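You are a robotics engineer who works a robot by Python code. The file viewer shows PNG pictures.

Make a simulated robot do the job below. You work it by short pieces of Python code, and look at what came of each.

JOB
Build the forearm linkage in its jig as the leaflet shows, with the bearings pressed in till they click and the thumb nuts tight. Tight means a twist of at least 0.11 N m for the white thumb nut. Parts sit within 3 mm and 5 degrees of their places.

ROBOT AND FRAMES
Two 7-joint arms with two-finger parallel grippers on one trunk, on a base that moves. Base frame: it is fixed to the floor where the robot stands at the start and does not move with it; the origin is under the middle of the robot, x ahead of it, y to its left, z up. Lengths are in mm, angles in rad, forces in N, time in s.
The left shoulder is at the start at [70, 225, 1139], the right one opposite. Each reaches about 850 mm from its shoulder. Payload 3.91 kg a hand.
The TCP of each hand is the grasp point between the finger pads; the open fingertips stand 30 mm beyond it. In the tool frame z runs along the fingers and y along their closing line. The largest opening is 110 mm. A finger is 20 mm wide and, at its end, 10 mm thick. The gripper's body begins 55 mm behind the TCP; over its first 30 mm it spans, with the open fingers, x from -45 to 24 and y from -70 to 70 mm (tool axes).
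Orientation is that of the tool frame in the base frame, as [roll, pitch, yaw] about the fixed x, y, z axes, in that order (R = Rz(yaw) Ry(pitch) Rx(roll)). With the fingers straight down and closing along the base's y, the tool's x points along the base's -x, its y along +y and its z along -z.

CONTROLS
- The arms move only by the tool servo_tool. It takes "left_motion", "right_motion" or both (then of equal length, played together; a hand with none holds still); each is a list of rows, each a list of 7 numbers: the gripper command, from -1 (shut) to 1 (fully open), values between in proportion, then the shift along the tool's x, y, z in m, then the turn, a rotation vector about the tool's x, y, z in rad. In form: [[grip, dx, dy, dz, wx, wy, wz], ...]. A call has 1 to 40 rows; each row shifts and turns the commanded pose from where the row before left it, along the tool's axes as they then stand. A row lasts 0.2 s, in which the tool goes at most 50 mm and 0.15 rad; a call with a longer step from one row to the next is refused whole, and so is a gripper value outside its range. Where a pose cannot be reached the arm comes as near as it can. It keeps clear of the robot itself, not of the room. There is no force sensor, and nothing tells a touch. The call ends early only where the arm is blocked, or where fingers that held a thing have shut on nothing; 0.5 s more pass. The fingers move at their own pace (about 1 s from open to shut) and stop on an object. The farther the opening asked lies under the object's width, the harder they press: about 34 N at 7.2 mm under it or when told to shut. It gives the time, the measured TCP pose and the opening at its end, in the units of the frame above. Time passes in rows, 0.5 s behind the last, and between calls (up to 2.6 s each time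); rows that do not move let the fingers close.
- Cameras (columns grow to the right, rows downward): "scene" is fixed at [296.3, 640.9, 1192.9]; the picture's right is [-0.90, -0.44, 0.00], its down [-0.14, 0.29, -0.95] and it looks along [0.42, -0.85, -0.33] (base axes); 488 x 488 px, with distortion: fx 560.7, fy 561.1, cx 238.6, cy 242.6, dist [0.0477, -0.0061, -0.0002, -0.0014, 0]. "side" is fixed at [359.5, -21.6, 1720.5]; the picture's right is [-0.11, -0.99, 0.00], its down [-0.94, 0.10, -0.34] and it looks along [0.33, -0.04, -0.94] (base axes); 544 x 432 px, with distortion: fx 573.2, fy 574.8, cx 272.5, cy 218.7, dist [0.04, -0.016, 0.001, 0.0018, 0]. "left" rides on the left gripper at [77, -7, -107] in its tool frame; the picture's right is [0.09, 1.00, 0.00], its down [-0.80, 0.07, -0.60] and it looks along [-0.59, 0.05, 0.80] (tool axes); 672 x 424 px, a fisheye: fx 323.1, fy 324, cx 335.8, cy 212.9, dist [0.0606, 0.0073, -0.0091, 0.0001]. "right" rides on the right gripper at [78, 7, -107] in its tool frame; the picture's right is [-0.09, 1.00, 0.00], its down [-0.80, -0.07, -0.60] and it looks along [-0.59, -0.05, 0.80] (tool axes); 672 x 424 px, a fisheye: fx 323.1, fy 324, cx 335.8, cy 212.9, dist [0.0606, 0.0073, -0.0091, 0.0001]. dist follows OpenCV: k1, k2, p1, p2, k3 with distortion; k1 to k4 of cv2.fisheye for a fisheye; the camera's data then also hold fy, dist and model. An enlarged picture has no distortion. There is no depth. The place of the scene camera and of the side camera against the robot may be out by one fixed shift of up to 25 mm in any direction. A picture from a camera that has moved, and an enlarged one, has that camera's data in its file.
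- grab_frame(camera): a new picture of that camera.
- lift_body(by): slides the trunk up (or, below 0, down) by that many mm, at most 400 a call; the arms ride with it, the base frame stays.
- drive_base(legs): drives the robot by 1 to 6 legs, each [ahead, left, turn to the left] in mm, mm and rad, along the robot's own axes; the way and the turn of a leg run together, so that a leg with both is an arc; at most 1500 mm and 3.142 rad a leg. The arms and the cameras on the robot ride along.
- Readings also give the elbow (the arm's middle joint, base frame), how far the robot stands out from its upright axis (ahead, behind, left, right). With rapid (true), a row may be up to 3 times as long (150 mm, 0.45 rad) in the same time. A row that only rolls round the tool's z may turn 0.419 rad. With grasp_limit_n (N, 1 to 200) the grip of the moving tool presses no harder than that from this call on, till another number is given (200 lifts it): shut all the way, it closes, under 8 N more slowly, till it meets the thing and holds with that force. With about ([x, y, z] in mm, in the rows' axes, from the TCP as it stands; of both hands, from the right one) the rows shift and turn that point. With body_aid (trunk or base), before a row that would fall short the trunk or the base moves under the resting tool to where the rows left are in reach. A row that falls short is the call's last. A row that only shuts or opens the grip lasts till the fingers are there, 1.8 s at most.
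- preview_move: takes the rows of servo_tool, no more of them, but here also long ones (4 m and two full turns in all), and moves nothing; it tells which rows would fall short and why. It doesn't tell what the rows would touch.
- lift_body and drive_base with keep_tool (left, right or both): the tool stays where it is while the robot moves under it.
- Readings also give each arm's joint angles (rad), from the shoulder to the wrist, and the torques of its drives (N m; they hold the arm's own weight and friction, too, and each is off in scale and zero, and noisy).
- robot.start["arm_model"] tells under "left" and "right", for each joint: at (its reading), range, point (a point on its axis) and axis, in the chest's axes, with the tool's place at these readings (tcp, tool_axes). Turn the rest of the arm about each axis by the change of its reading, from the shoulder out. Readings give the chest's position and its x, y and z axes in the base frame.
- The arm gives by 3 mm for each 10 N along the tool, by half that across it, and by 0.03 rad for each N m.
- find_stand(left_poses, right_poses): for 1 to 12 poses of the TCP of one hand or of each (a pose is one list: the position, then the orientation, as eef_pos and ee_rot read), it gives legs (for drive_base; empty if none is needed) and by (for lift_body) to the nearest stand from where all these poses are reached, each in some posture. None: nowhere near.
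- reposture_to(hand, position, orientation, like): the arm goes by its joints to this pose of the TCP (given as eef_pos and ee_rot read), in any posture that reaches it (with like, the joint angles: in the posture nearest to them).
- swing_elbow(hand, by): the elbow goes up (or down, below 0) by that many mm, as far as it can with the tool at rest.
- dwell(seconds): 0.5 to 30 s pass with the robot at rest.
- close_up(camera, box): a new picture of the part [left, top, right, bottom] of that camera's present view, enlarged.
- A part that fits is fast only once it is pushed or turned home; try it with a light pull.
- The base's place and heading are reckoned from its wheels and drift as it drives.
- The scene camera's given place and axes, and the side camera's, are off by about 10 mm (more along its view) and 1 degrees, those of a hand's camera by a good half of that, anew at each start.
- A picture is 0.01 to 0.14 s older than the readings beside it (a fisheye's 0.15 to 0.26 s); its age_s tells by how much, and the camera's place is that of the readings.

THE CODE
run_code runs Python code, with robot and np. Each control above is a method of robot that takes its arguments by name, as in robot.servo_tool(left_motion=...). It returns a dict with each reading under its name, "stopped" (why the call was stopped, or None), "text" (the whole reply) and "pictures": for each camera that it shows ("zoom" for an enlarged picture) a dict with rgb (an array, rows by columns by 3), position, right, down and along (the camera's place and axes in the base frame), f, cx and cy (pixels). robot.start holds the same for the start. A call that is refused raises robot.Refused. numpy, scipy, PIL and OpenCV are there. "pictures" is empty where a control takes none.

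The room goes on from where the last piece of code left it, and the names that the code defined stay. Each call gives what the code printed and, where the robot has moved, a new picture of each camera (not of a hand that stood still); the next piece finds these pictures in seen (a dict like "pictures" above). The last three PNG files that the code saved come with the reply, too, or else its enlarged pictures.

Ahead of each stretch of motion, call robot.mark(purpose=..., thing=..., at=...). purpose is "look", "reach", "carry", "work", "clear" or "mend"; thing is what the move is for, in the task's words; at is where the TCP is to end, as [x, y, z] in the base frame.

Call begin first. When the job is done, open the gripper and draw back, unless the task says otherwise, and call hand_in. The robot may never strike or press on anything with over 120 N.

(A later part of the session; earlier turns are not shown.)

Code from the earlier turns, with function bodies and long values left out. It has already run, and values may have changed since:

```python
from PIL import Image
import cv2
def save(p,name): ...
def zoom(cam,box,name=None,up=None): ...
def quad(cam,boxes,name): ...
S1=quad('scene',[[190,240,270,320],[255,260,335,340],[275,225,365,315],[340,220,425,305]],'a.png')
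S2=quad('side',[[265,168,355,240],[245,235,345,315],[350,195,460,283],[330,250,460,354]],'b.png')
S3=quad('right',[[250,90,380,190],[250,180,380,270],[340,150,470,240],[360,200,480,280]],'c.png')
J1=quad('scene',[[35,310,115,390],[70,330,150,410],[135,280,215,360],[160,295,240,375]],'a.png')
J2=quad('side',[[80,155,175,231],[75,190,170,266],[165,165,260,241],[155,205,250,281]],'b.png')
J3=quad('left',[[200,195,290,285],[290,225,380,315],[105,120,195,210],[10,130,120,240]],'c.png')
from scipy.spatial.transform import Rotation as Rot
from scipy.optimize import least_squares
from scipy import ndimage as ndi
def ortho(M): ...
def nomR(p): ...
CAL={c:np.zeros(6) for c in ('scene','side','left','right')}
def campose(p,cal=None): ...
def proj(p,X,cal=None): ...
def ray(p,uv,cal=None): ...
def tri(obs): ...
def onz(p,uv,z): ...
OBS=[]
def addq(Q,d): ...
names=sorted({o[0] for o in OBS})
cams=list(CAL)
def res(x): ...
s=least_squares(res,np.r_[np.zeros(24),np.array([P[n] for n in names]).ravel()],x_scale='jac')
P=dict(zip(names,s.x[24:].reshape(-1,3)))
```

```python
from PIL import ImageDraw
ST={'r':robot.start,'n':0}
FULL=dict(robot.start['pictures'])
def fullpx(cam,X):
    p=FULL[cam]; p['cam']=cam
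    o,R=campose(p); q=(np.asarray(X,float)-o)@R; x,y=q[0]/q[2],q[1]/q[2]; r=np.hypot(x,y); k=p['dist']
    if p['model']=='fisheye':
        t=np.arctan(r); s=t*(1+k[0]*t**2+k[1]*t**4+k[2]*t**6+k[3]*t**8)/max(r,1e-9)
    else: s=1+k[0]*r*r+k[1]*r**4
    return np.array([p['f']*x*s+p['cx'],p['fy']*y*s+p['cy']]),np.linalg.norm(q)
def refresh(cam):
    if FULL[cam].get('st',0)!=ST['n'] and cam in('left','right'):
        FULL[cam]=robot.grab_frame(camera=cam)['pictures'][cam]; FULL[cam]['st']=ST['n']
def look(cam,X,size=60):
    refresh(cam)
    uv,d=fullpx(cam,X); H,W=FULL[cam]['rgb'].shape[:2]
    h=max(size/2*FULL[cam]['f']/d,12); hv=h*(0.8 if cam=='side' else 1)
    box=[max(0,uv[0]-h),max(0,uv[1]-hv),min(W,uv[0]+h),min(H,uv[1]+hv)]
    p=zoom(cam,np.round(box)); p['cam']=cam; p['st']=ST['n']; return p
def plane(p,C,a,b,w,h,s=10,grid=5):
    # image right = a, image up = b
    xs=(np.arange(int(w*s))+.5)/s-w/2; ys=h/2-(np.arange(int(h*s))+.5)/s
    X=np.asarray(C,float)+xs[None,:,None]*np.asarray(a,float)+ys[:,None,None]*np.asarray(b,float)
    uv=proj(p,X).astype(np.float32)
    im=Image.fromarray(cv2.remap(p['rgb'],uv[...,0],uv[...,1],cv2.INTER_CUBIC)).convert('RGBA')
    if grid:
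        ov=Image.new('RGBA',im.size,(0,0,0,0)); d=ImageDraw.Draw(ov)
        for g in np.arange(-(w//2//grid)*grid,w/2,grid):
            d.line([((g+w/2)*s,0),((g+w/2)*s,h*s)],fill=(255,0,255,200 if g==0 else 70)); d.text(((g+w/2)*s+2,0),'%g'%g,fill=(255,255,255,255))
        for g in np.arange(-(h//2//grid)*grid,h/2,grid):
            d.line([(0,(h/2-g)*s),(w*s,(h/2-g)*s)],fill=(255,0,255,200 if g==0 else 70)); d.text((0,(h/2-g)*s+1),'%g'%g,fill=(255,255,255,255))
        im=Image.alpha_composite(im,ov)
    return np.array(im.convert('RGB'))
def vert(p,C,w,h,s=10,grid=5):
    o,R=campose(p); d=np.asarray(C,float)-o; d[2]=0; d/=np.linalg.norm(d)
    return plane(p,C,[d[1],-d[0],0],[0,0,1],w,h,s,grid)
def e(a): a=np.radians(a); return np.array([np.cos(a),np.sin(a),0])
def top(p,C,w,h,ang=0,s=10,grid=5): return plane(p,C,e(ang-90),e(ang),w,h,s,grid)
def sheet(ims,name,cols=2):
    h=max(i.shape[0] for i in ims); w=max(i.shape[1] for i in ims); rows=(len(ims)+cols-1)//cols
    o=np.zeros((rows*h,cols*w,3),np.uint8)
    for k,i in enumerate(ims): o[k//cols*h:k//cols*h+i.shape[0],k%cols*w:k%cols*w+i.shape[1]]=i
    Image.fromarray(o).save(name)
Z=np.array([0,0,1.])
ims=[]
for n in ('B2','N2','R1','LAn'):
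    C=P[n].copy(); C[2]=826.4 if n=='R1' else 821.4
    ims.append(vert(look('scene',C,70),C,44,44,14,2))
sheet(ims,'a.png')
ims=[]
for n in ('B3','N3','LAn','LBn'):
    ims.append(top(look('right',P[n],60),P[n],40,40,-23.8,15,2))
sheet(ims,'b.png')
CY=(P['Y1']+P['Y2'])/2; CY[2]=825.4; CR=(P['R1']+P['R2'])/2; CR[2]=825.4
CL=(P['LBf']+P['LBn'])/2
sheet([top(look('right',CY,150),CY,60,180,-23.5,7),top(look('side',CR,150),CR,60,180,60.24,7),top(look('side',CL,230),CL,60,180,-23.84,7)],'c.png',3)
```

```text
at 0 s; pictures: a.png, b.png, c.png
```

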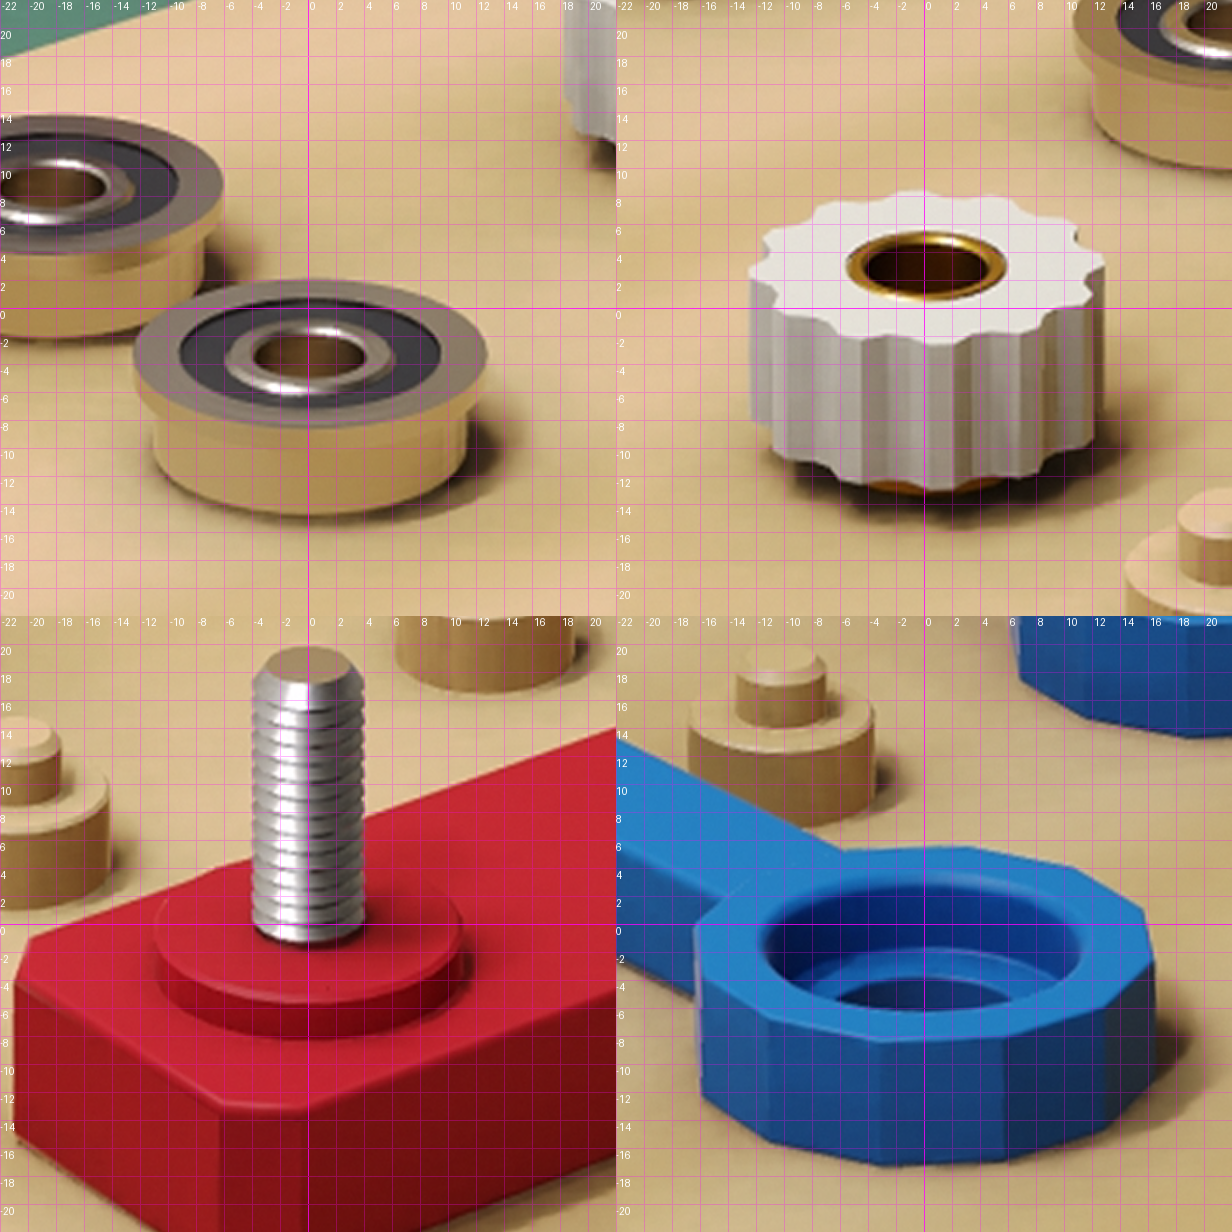

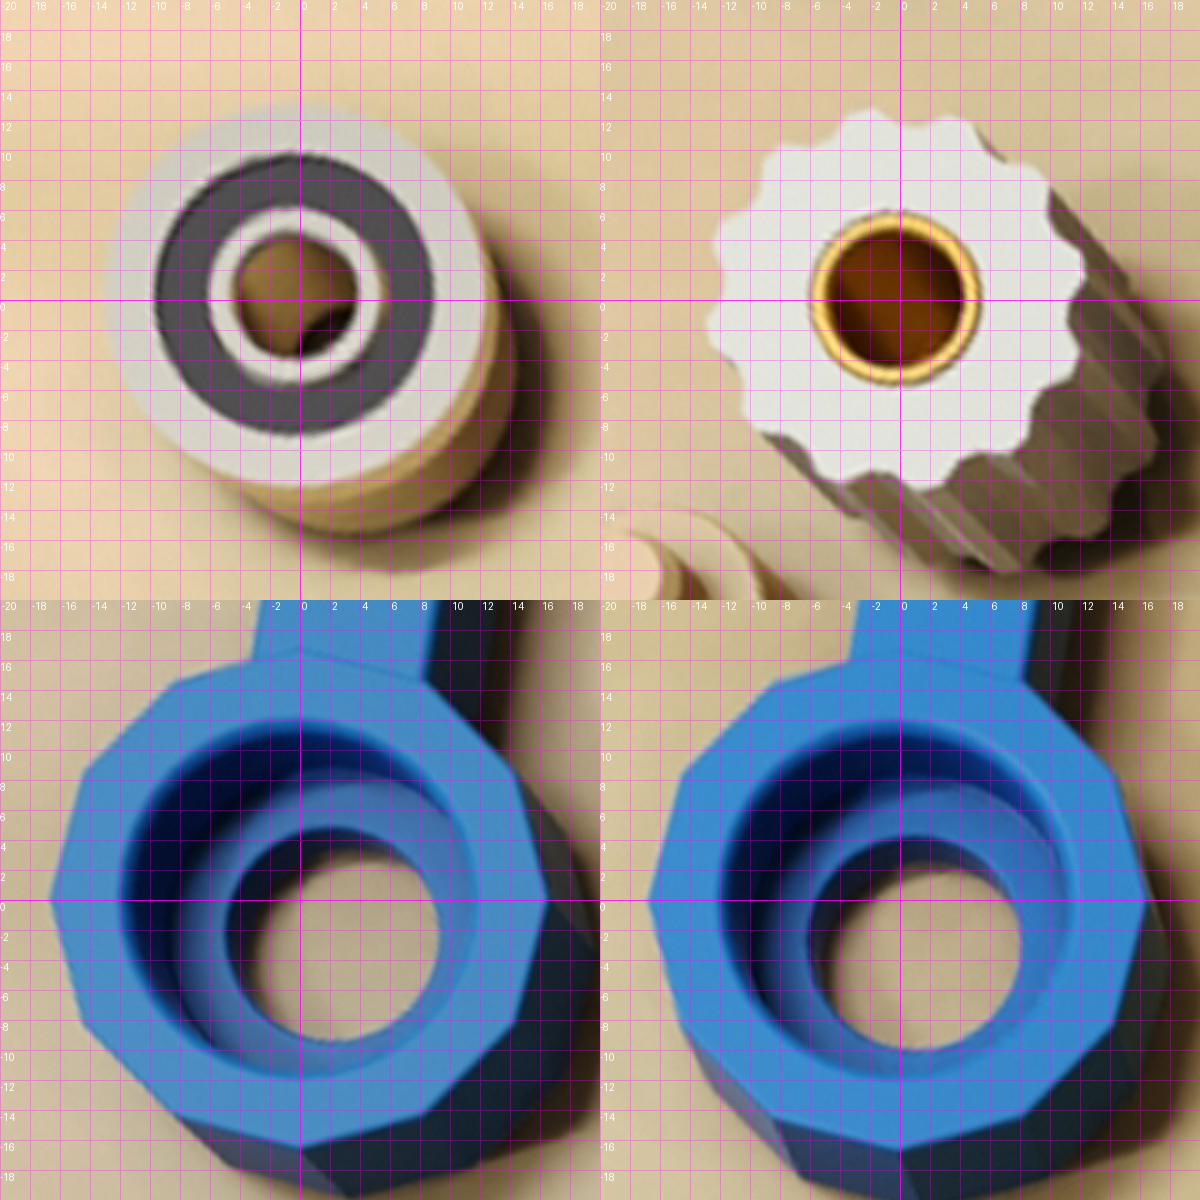

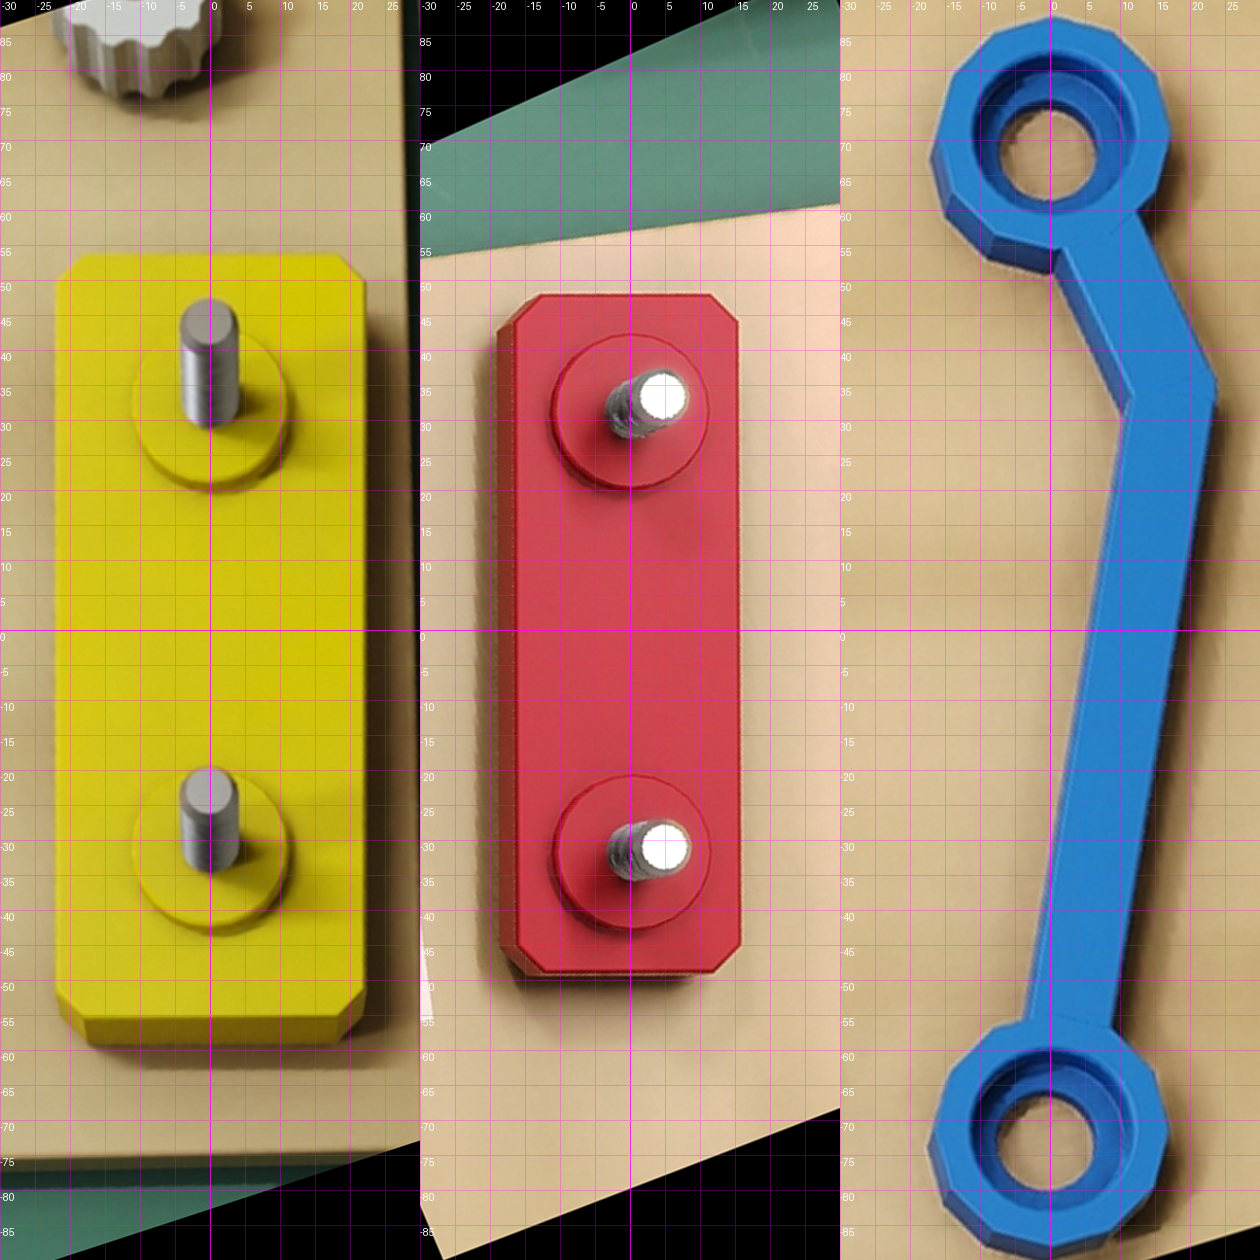

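```python
def fray(cam,uv):
    p=FULL[cam]; p['cam']=cam; K=np.array([[p['f'],0,p['cx']],[0,p['fy'],p['cy']],[0,0,1.]])
    a=np.array([[uv]],float)
    q=(cv2.fisheye.undistortPoints(a,K,p['dist']) if p['model']=='fisheye' else cv2.undistortPoints(a,K,p['dist']))[0,0]
    o,R=campose(p); d=R@np.r_[q,1]; return o,d/np.linalg.norm(d)
def fz(cam,uv,z):
    o,d=fray(cam,uv); return o+d*(z-o[2])/d[2]
A_=e(-20.5);L_=e(69.5)
def al(X): return np.array([X@A_,X@L_,X[2]]).round(0)
for n,c,uv,z in (('table corner','side',(455,392),803),('edge','side',(100,306),803),('table corner','right',(274,41),803),('leg foot','right',(316,35),0),('leg foot','side',(370,388),0),('leg foot','left',(200,17),0),('leg2 foot','left',(458,135),0),('stool c','right',(210,45),450),('stool edge','right',(272,45),450),('stool leg','side',(424,428),0),('shelf corner','side',(492,200),803),('wall floor','right',(130,50),0),('leaflet bl','side',(149,113),803),('leaflet br','side',(383,167),803)):
    X=fz(c,uv,z); print(n,X.round(0),al(X))
def Rt(phi):
    f=e(phi); return np.array([-f,e(phi+90),-Z]).T
def rpy(R): return list(Rot.from_matrix(R).as_euler('xyz'))
poses=[([505,-310,843],-23.5),([753,175,850],-20.5),([578,-73,843],60),([703,43,850],-20.5),([640,-349,843],-20),([751,-121,843],-20),([783,165,900],-20),([610,-290,843],-33),([750,90,865],-120)]
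print(robot.find_stand(left_poses=[list(p)+rpy(Rt(f)) for p,f in poses])['text'])
zoom('right',[0,0,330,210],'a.png'); zoom('left',[0,0,330,210],'b.png')
```

```text
table corner [ 387. -313.  803.] [ 472. -158.  803.]
edge [581. 221. 803.] [467. 411. 803.]
table corner [ 381. -313.  803.] [ 466. -159.  803.]
leg foot [ 456. -317.    0.] [ 538. -137.    0.]
leg foot [ 440. -328.    0.] [ 527. -153.    0.]
leg foot [ 433. -310.    0.] [ 514. -139.    0.]
leg2 foot [804. 687.   0.] [513. 925.   0.]
stool c [ 399. -523.  450.] [ 556. -350.  450.]
stool edge [ 423. -385.  450.] [ 531. -212.  450.]
stool leg [ 318. -459.    0.] [ 459. -318.    0.]
shelf corner [ 687. -448.  803.] [ 800. -179.  803.]
wall floor [  375. -1025.     0.] [ 711. -829.    0.]
leaflet bl [924. 128. 803.] [821. 443. 803.]
leaflet br [ 769. -274.  803.] [817.  12. 803.]
legs: [[225.0, -75.0, 0.0], [0.0, 0.0, -0.524]]
by: 100.0
at 0 s; pictures: scene, side, a.png, b.png
```

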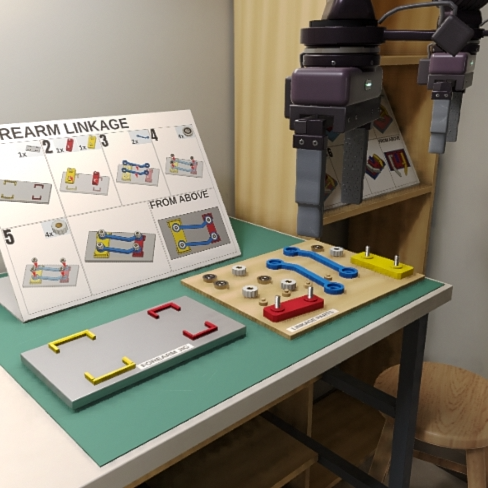

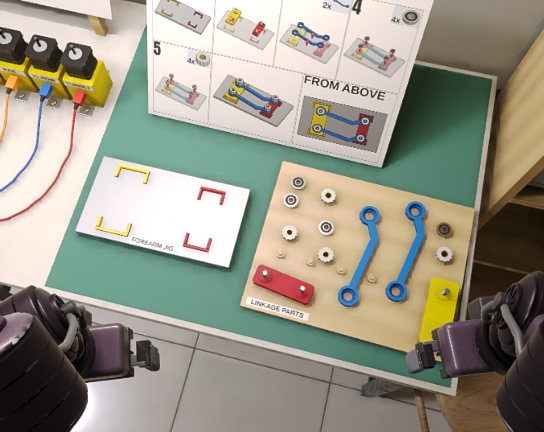

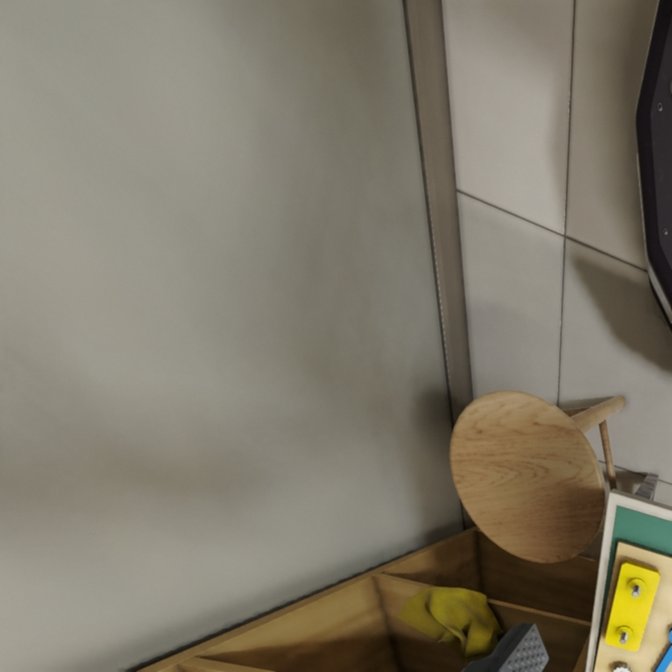

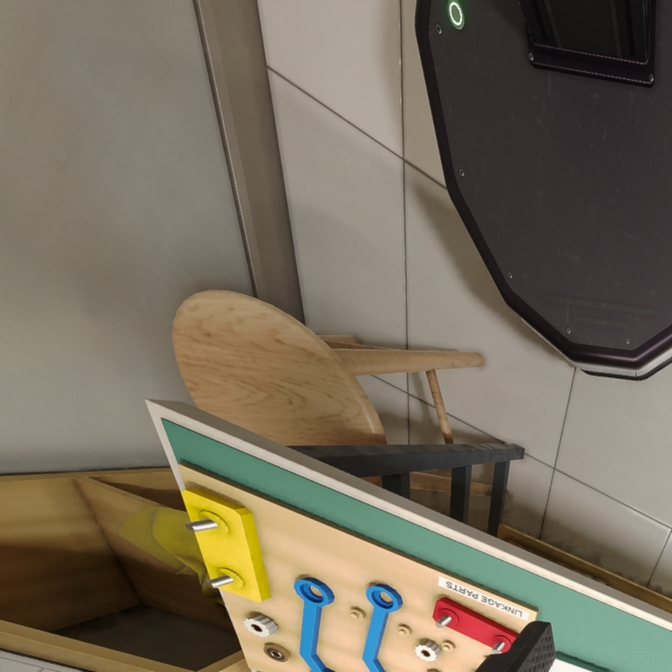

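```python
pa=zoom('right',[0,0,330,210]);pa['cam']='right'
pb=zoom('left',[0,0,330,210]);pb['cam']='left'
pc=zoom('right',[342,0,672,210],'a.png');pc['cam']='right'
pd=zoom('left',[342,0,672,210],'b.png');pd['cam']='left'
for uv in ((443,10),(470,380),(622,400),(655,475)): X=onz(pa,uv,0); print(X,al(X))
for uv in ((266,60),(302,330),(482,360),(522,452),(505,527),(672,612)): X=onz(pb,uv,0); print(X,al(X))
```

```text
[-315.62  -596.999    0.   ] [ -87. -670.    0.]
[ 160.507 -783.677    0.   ] [ 425. -678.    0.]
[ 239.878 -377.369    0.   ] [ 357. -269.    0.]
[ 426.273 -307.985    0.   ] [ 507. -139.    0.]
[-140.172 -660.989    0.   ] [ 100. -668.    0.]
[ 224.018 -807.663    0.   ] [ 493. -678.    0.]
[ 240.433 -367.221    0.   ] [ 354. -260.    0.]
[ 434.737 -301.585    0.   ] [ 513. -130.    0.]
[ 653.74  -401.408    0.   ] [ 753. -147.    0.]
[919.88  193.781   0.   ] [794. 504.   0.]
at 0 s; pictures: a.png, b.png
```

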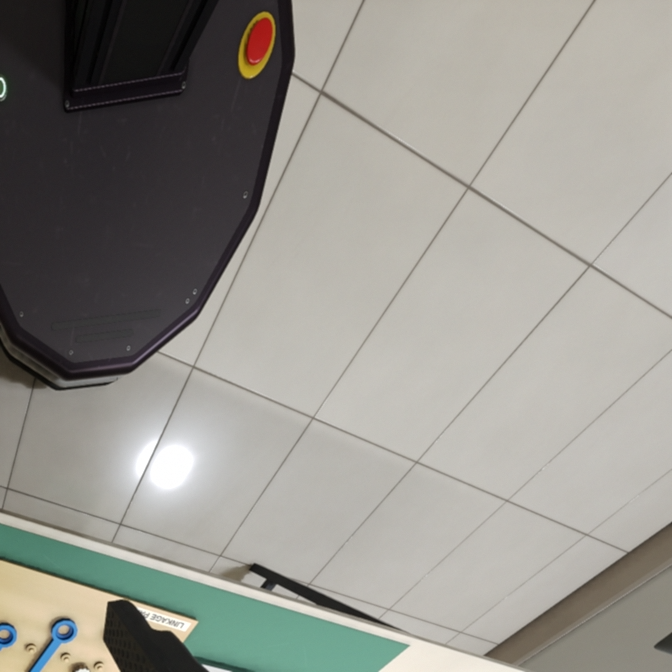

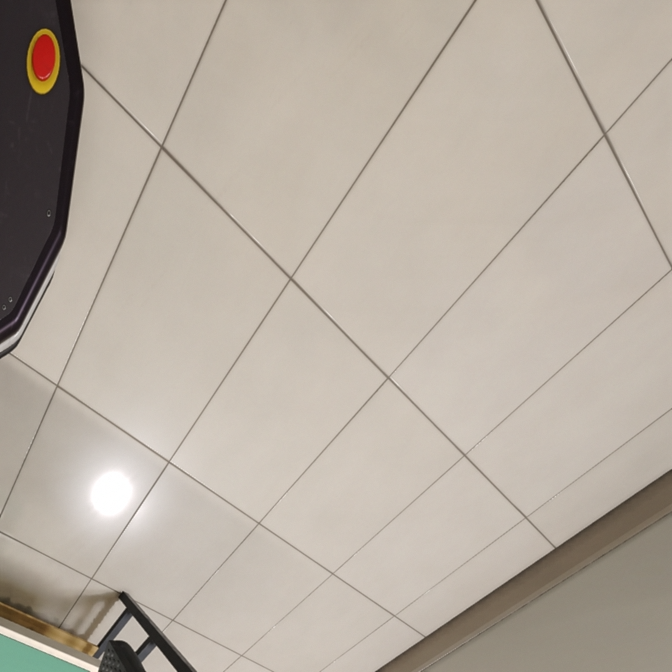

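```python
for a,b in (((570,332),(71,352)),((627,341),(128,347)),((511,276),(21,313))): print(tri([(pb,a),(pc,b)]))
zb=tri([(pb,(570,332)),(pc,(71,352))])[2]
out=[onz(pb,uv,zb-10)[:2] for uv in ((416,40),(447,195),(500,300),(565,360),(635,378))]+[onz(pc,uv,zb-10)[:2] for uv in ((130,375),(195,320),(257,215),(295,60))]
print(np.array(out))
AM=robot.start['arm_model']['left']
_at=np.array(AM['at']);_pt=np.array(AM['point']);_ax=np.array(AM['axis']);_ax/=np.linalg.norm(_ax,axis=1)[:,None];RNG=np.array(AM['range'])
def rod(a,t):
    K=np.array([[0,-a[2],a[1]],[a[2],0,-a[0]],[-a[1],a[0],0]]);return np.eye(3)+np.sin(t)*K+(1-np.cos(t))*K@K
def fk(q,full=False):
    R=np.eye(3);t=np.zeros(3);ps=[];axs=[]
    for i in range(7):
        ps.append(R@_pt[i]+t);axs.append(R@_ax[i])
        r=rod(_ax[i],q[i]-_at[i]); t=t+R@(_pt[i]-r@_pt[i]); R=R@r
    p=R@np.array(AM['tcp'])+t; T=R@np.array(AM['tool_axes']).T
    if full:
        J=np.array([np.r_[np.cross(a,p-c),a] for a,c in zip(axs,ps)]).T; return p,T,J,ps
    return p,T
def ik(p,R,q0,it=60):
    q=np.array(q0,float)
    for k in range(it):
        pp,T,J,_=fk(q,True); J=J.copy(); J[:3]/=300
        er=np.r_[(p-pp)/300,Rot.from_matrix(R@T.T).as_rotvec()]
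        n=np.linalg.norm(er); er*=min(1,0.3/max(n,1e-9))
        Ji=J.T@np.linalg.inv(J@J.T+1e-3*np.eye(6))
        g=np.exp(-(q-RNG[:,0])*4)-np.exp(-(RNG[:,1]-q)*4); g[6]=0
        q=q+Ji@er+(np.eye(7)-Ji@J)@g*(0.2 if k<it-8 else 0)
        q[:6]=np.clip(q[:6],RNG[:6,0],RNG[:6,1])
    return q,n*300
for a,l,h,dz in ((237,8,-30,100),(200,30,-30,50),(200,30,-35,50),(200,30,-35,100),(200,30,-35,150),(200,30,-35,0),(220,40,-35,100),(220,40,-40,100),(240,50,-35,100)):
    c=a*A_+l*L_+Z*(1138.6+dz); Rc=Rot.from_euler('z',h,degrees=True).as_matrix(); c=c+Rc@[8,-2,0]
    o=[]
    for p,f in poses:
        q,n=ik(Rc.T@(np.array(p)-c),Rc.T@Rt(f),_at); o.append((np.minimum(q-RNG[:,0],RNG[:,1]-q)[:6].min(),n,q[6],q[3]))
    o=np.array(o); print(a,l,h,dz,'\n',o.T)
```

```text
[210.902 -70.972 242.674]
[215.136  44.842 249.722]
[ 147.101 -172.941  245.196]
[[ -73.825 -267.894]
 [  61.252 -268.001]
 [ 176.959 -205.546]
 [ 251.431  -88.47 ]
 [ 266.661   60.077]
 [ 257.488   61.081]
 [ 186.584  179.917]
 [  65.412  254.822]
 [ -76.162  256.32 ]]
237 8 -30 100 
 [[0.35  0.322 0.274 0.289 0.363 0.364 0.138 0.394 0.249]
 [0.    0.    0.    0.    0.    0.    0.    0.    0.   ]
 [3.38  1.911 4.443 2.37  3.029 2.648 1.924 2.938 0.43 ]
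 [1.654 1.82  2.24  2.033 1.225 1.652 1.771 1.565 1.897]]
200 30 -30 50 
 [[0.307 0.137 0.296 0.2   0.277 0.335 0.008 0.385 0.148]
 [0.    0.    0.    0.    0.    0.    0.    0.    0.   ]
 [3.354 1.988 4.524 2.47  2.98  2.674 1.992 2.916 0.514]
 [1.574 1.802 2.217 2.002 1.059 1.561 1.719 1.458 1.857]]
200 30 -35 50 
 [[0.402 0.17  0.233 0.153 0.358 0.313 0.    0.389 0.095]
 [0.    0.    0.    0.    0.    0.    8.708 0.    0.   ]
 [3.414 1.972 4.533 2.445 3.047 2.683 1.966 2.962 0.483]
 [1.663 1.85  2.28  2.055 1.198 1.646 1.762 1.557 1.905]]
200 30 -35 100 
 [[0.383 0.326 0.327 0.29  0.357 0.361 0.14  0.39  0.25 ]
 [0.    0.    0.    0.    0.    0.    0.    0.    0.   ]
 [3.33  1.953 4.438 2.397 2.97  2.631 1.954 2.89  0.456]
 [1.566 1.784 2.174 1.976 1.087 1.561 1.726 1.462 1.843]]
200 30 -35 150 
 [[0.371 0.49  0.39  0.422 0.363 0.415 0.306 0.397 0.395]
 [0.    0.    0.    0.    0.    0.    0.    0.    0.   ]
 [3.219 1.945 4.322 2.343 2.865 2.567 1.946 2.796 0.427]
 [1.44  1.696 2.05  1.875 0.933 1.451 1.667 1.338 1.758]]
200 30 -35 0 
 [[ 0.42   0.065  0.15   0.018  0.36   0.27   0.     0.391  0.   ]
 [ 0.     0.     0.     0.     0.     0.    76.778  0.    24.147]
 [ 3.474  2.003  4.603  2.483  3.1    2.719  1.975  3.013  0.505]
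 [ 1.735  1.9    2.363  2.11   1.275  1.706  1.774  1.626  1.941]]
220 40 -35 100 
 [[0.367 0.342 0.296 0.289 0.359 0.361 0.15  0.392 0.248]
 [0.    0.    0.    0.    0.    0.    0.    0.    0.   ]
 [3.384 1.988 4.521 2.447 3.031 2.694 1.999 2.953 0.501]
 [1.579 1.872 2.217 2.049 1.142 1.637 1.824 1.503 1.928]]
220 40 -40 100 
 [[0.393 0.415 0.24  0.304 0.376 0.346 0.246 0.395 0.271]
 [0.    0.    0.    0.    0.    0.    0.    0.    0.   ]
 [3.442 1.977 4.518 2.421 3.091 2.696 2.    2.994 0.478]
 [1.664 1.909 2.273 2.099 1.267 1.713 1.874 1.595 1.975]]
240 50 -35 100 
 [[0.323 0.362 0.258 0.288 0.36  0.361 0.17  0.392 0.249]
 [0.    0.    0.    0.    0.    0.    0.    0.    0.   ]
 [3.435 2.021 4.611 2.498 3.09  2.757 2.045 3.014 0.546]
 [1.587 1.955 2.255 2.119 1.188 1.709 1.918 1.537 2.009]]
at 0 s; pictures: none, as the robot has not moved
```

```python
def samp(p,X):
    if '_f' not in p: p['_f']=cv2.GaussianBlur(p['rgb'].astype(np.float32),(0,0),0.7)
    uv=proj(p,X).astype(np.float32); H,W=p['rgb'].shape[:2]
    ok=(uv[...,0]>1)&(uv[...,0]<W-2)&(uv[...,1]>1)&(uv[...,1]<H-2)
    return cv2.remap(p['_f'],uv[...,0],uv[...,1],cv2.INTER_CUBIC,borderMode=cv2.BORDER_REPLICATE),ok
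def circ(p,C,r,sign=0,w=1.6,arc=None,poly=None,ch=None,fixr=False):
    # horizontal circle; sign>0: brighter outside
    C=np.array(C,float); th=np.radians(np.arange(0,360,3.)) if arc is None else np.radians(np.concatenate([np.arange(a,b,2.) for a,b in arc]))
    D=np.stack([np.cos(th),np.sin(th),0*th],1)
    k=np.ones(len(th)) if poly is None else 1/np.cos((th-np.radians(poly))%(np.pi/6)-np.pi/12)
    rr=r; rng=np.random.default_rng(0)
    for it,ww in enumerate((w,min(w,0.8),0.5)):
        ts=np.arange(-ww-.1,ww+.101,0.04)
        I,ok=samp(p,C+D[:,None]*((rr*k)[:,None]+ts[None])[...,None])
        G=ndi.gaussian_filter1d(I,2.5,axis=1,order=1)/0.04
        if ch is not None: g=G@np.array(ch,np.float32)
        else: g=np.linalg.norm(G,axis=2) if sign==0 else sign*G.sum(2)/1.73
        j=g[:,2:-2].argmax(1)+2; m=g[np.arange(len(th)),j]; t=ts[j]
        good=ok.all(1)&(m>max(12,0.12*np.percentile(m,90)))&(j>2)&(j<len(ts)-3)
        if good.sum()<10: return None
        A=np.c_[D[:,:2],k]; idx=np.where(good)[0]; best=None
        for _ in range(200):
            s=rng.choice(idx,3,replace=False); x=np.linalg.lstsq(np.r_[A[s],[[0,0,30 if fixr else .5]]],np.r_[t[s],(30 if fixr else .5)*(r-rr)],rcond=None)[0]
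            er=abs(A@x-t); inl=good&(er<0.17); sc=(0.2-er[inl]).sum()
            if abs(rr+x[2]-r)<0.6 and (best is None or sc>best[0]): best=(sc,inl)
        if best is None: return None
        inl=best[1]; wv=100 if fixr else .5
        x=np.linalg.lstsq(np.r_[A[inl],[[0,0,wv]]],np.r_[t[inl],wv*(r-rr)],rcond=None)[0]
        pts=C+D*(rr*k+t)[:,None]; rms=np.std((A@x-t)[inl]); C[:2]+=x[:2]; rr+=x[2]
    return dict(C=C,r=rr,frac=inl.mean(),rms=rms,uv=proj(p,C),pts=proj(p,pts[inl]),p=p)
def tile(f,label='',n=220):
    p=f['p']; pts=f['pts']; c=f['uv']; h=max(abs(pts-c).max()*1.6,20); s=n/2/h
    im=cv2.warpAffine(p['rgb'],np.array([[s,0,n/2-s*c[0]],[0,s,n/2-s*c[1]]]),(n,n),flags=cv2.INTER_CUBIC)
    for q in np.r_[pts[::2],[c]]: cv2.circle(im,tuple(int(round(v)) for v in (q-c)*s+n/2),1,(0,255,0),-1)
    cv2.putText(im,label,(2,12),0,0.42,(255,0,255),1); return im
def feat(cam,n,w=1.6,X=None):
    X=P[n] if X is None else X
    refresh(cam); uv,d=fullpx(cam,X); H,W=FULL[cam]['rgb'].shape[:2]
    if not(10<uv[0]<W-10 and 10<uv[1]<H-10): return None
    p=look(cam,X,max(45,d*W/6.5/FULL[cam]['f']*(0.75 if cam in('left','right') else 1)))
    if n[0]=='B': return circ(p,X,9.35,1,w)
    if n[0]=='N': return circ(p,X,5.75,1,w,ch=[0,0,1.5])
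    if n[0] in 'RY': return circ(p,X,3.2,0,w)
    if n[0]=='L': return circ(p,X,12.0,0,w)
ims=[];F0=[]
P['LAf']=P['LAn']+P['LBf']-P['LBn']
for cam in ('scene','side','right','left'):
    for n in ('B1','B2','B3','B4','N1','N2','N3','N4','R1','R2','Y1','Y2'):
        f=feat(cam,n,1.2)
        if f and f['frac']>0.4: ims.append(tile(f,'%s %s r%.2f %.2f'%(cam,n,f['r'],f['frac']),170)); F0.append((n,f))
sheet(ims,'a.png',7)
```

```text
at 0 s; pictures: a.png
```

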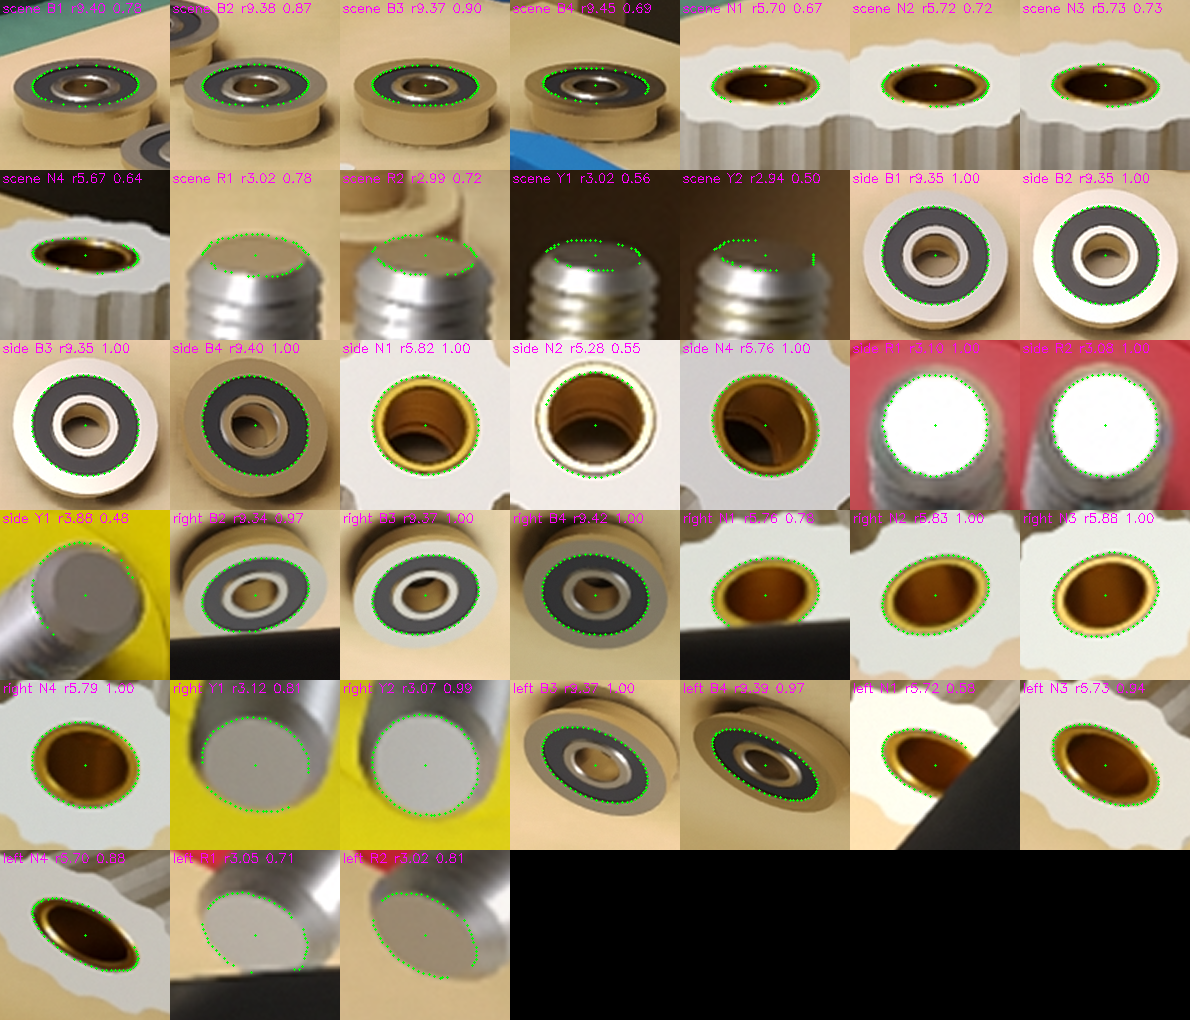

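```python
OB=[]  # name,p,uv,sigma px
bad={('side','N2'),('side','Y1')}
got=set()
for n,f in F0:
    if (f['p']['cam'],n) not in bad: OB.append((n,f['p'],f['uv'],0.3 if f['frac']>.8 else .5)); got.add((f['p']['cam'],n))
for n,p,uv in OBS:
    if (p['cam'],n) not in got: OB.append((n,p,uv,1.0))
JR=np.mean([P[k] for k in('rfLt','rfRt','rnLb','rnRb')],0); JY=np.mean([P[k] for k in('yfLt','yfRt','ynLb','ynRb')],0); JR[2]=JY[2]=822.9
print(JR,JY,np.linalg.norm(JR-JY),np.degrees(np.arctan2(*(JY-JR)[1::-1])))
sheet([top(look('side',JY,190),JY,70,130,-20.5,9),top(look('side',JR,190),JR,70,130,-20.5,9)],'a.png')
c=fz('side',(153,246),817.4); c2=fz('side',(278,309),811.4); print(c,c2)
sheet([top(look('side',c,150),c,110,26,-20.5,10),top(look('left',c,150),c,110,26,-20.5,10),top(look('side',c2,150),c2,110,26,-22,10),top(look('left',c2,150),c2,110,26,-22,10)],'b.png',1)
X=JY+A_*40; X[2]=820.4
sheet([plane(look('scene',X,90),X,-L_,Z,70,24,16,2)],'c.png',1)
```

```text
[703.484  42.621 822.9  ] [753.003 175.638 822.9  ] 141.93470628277845 69.58093039108711
[666.643 130.252 817.4  ] [541.097 -60.825 811.4  ]
at 0 s; pictures: a.png, b.png, c.png
```

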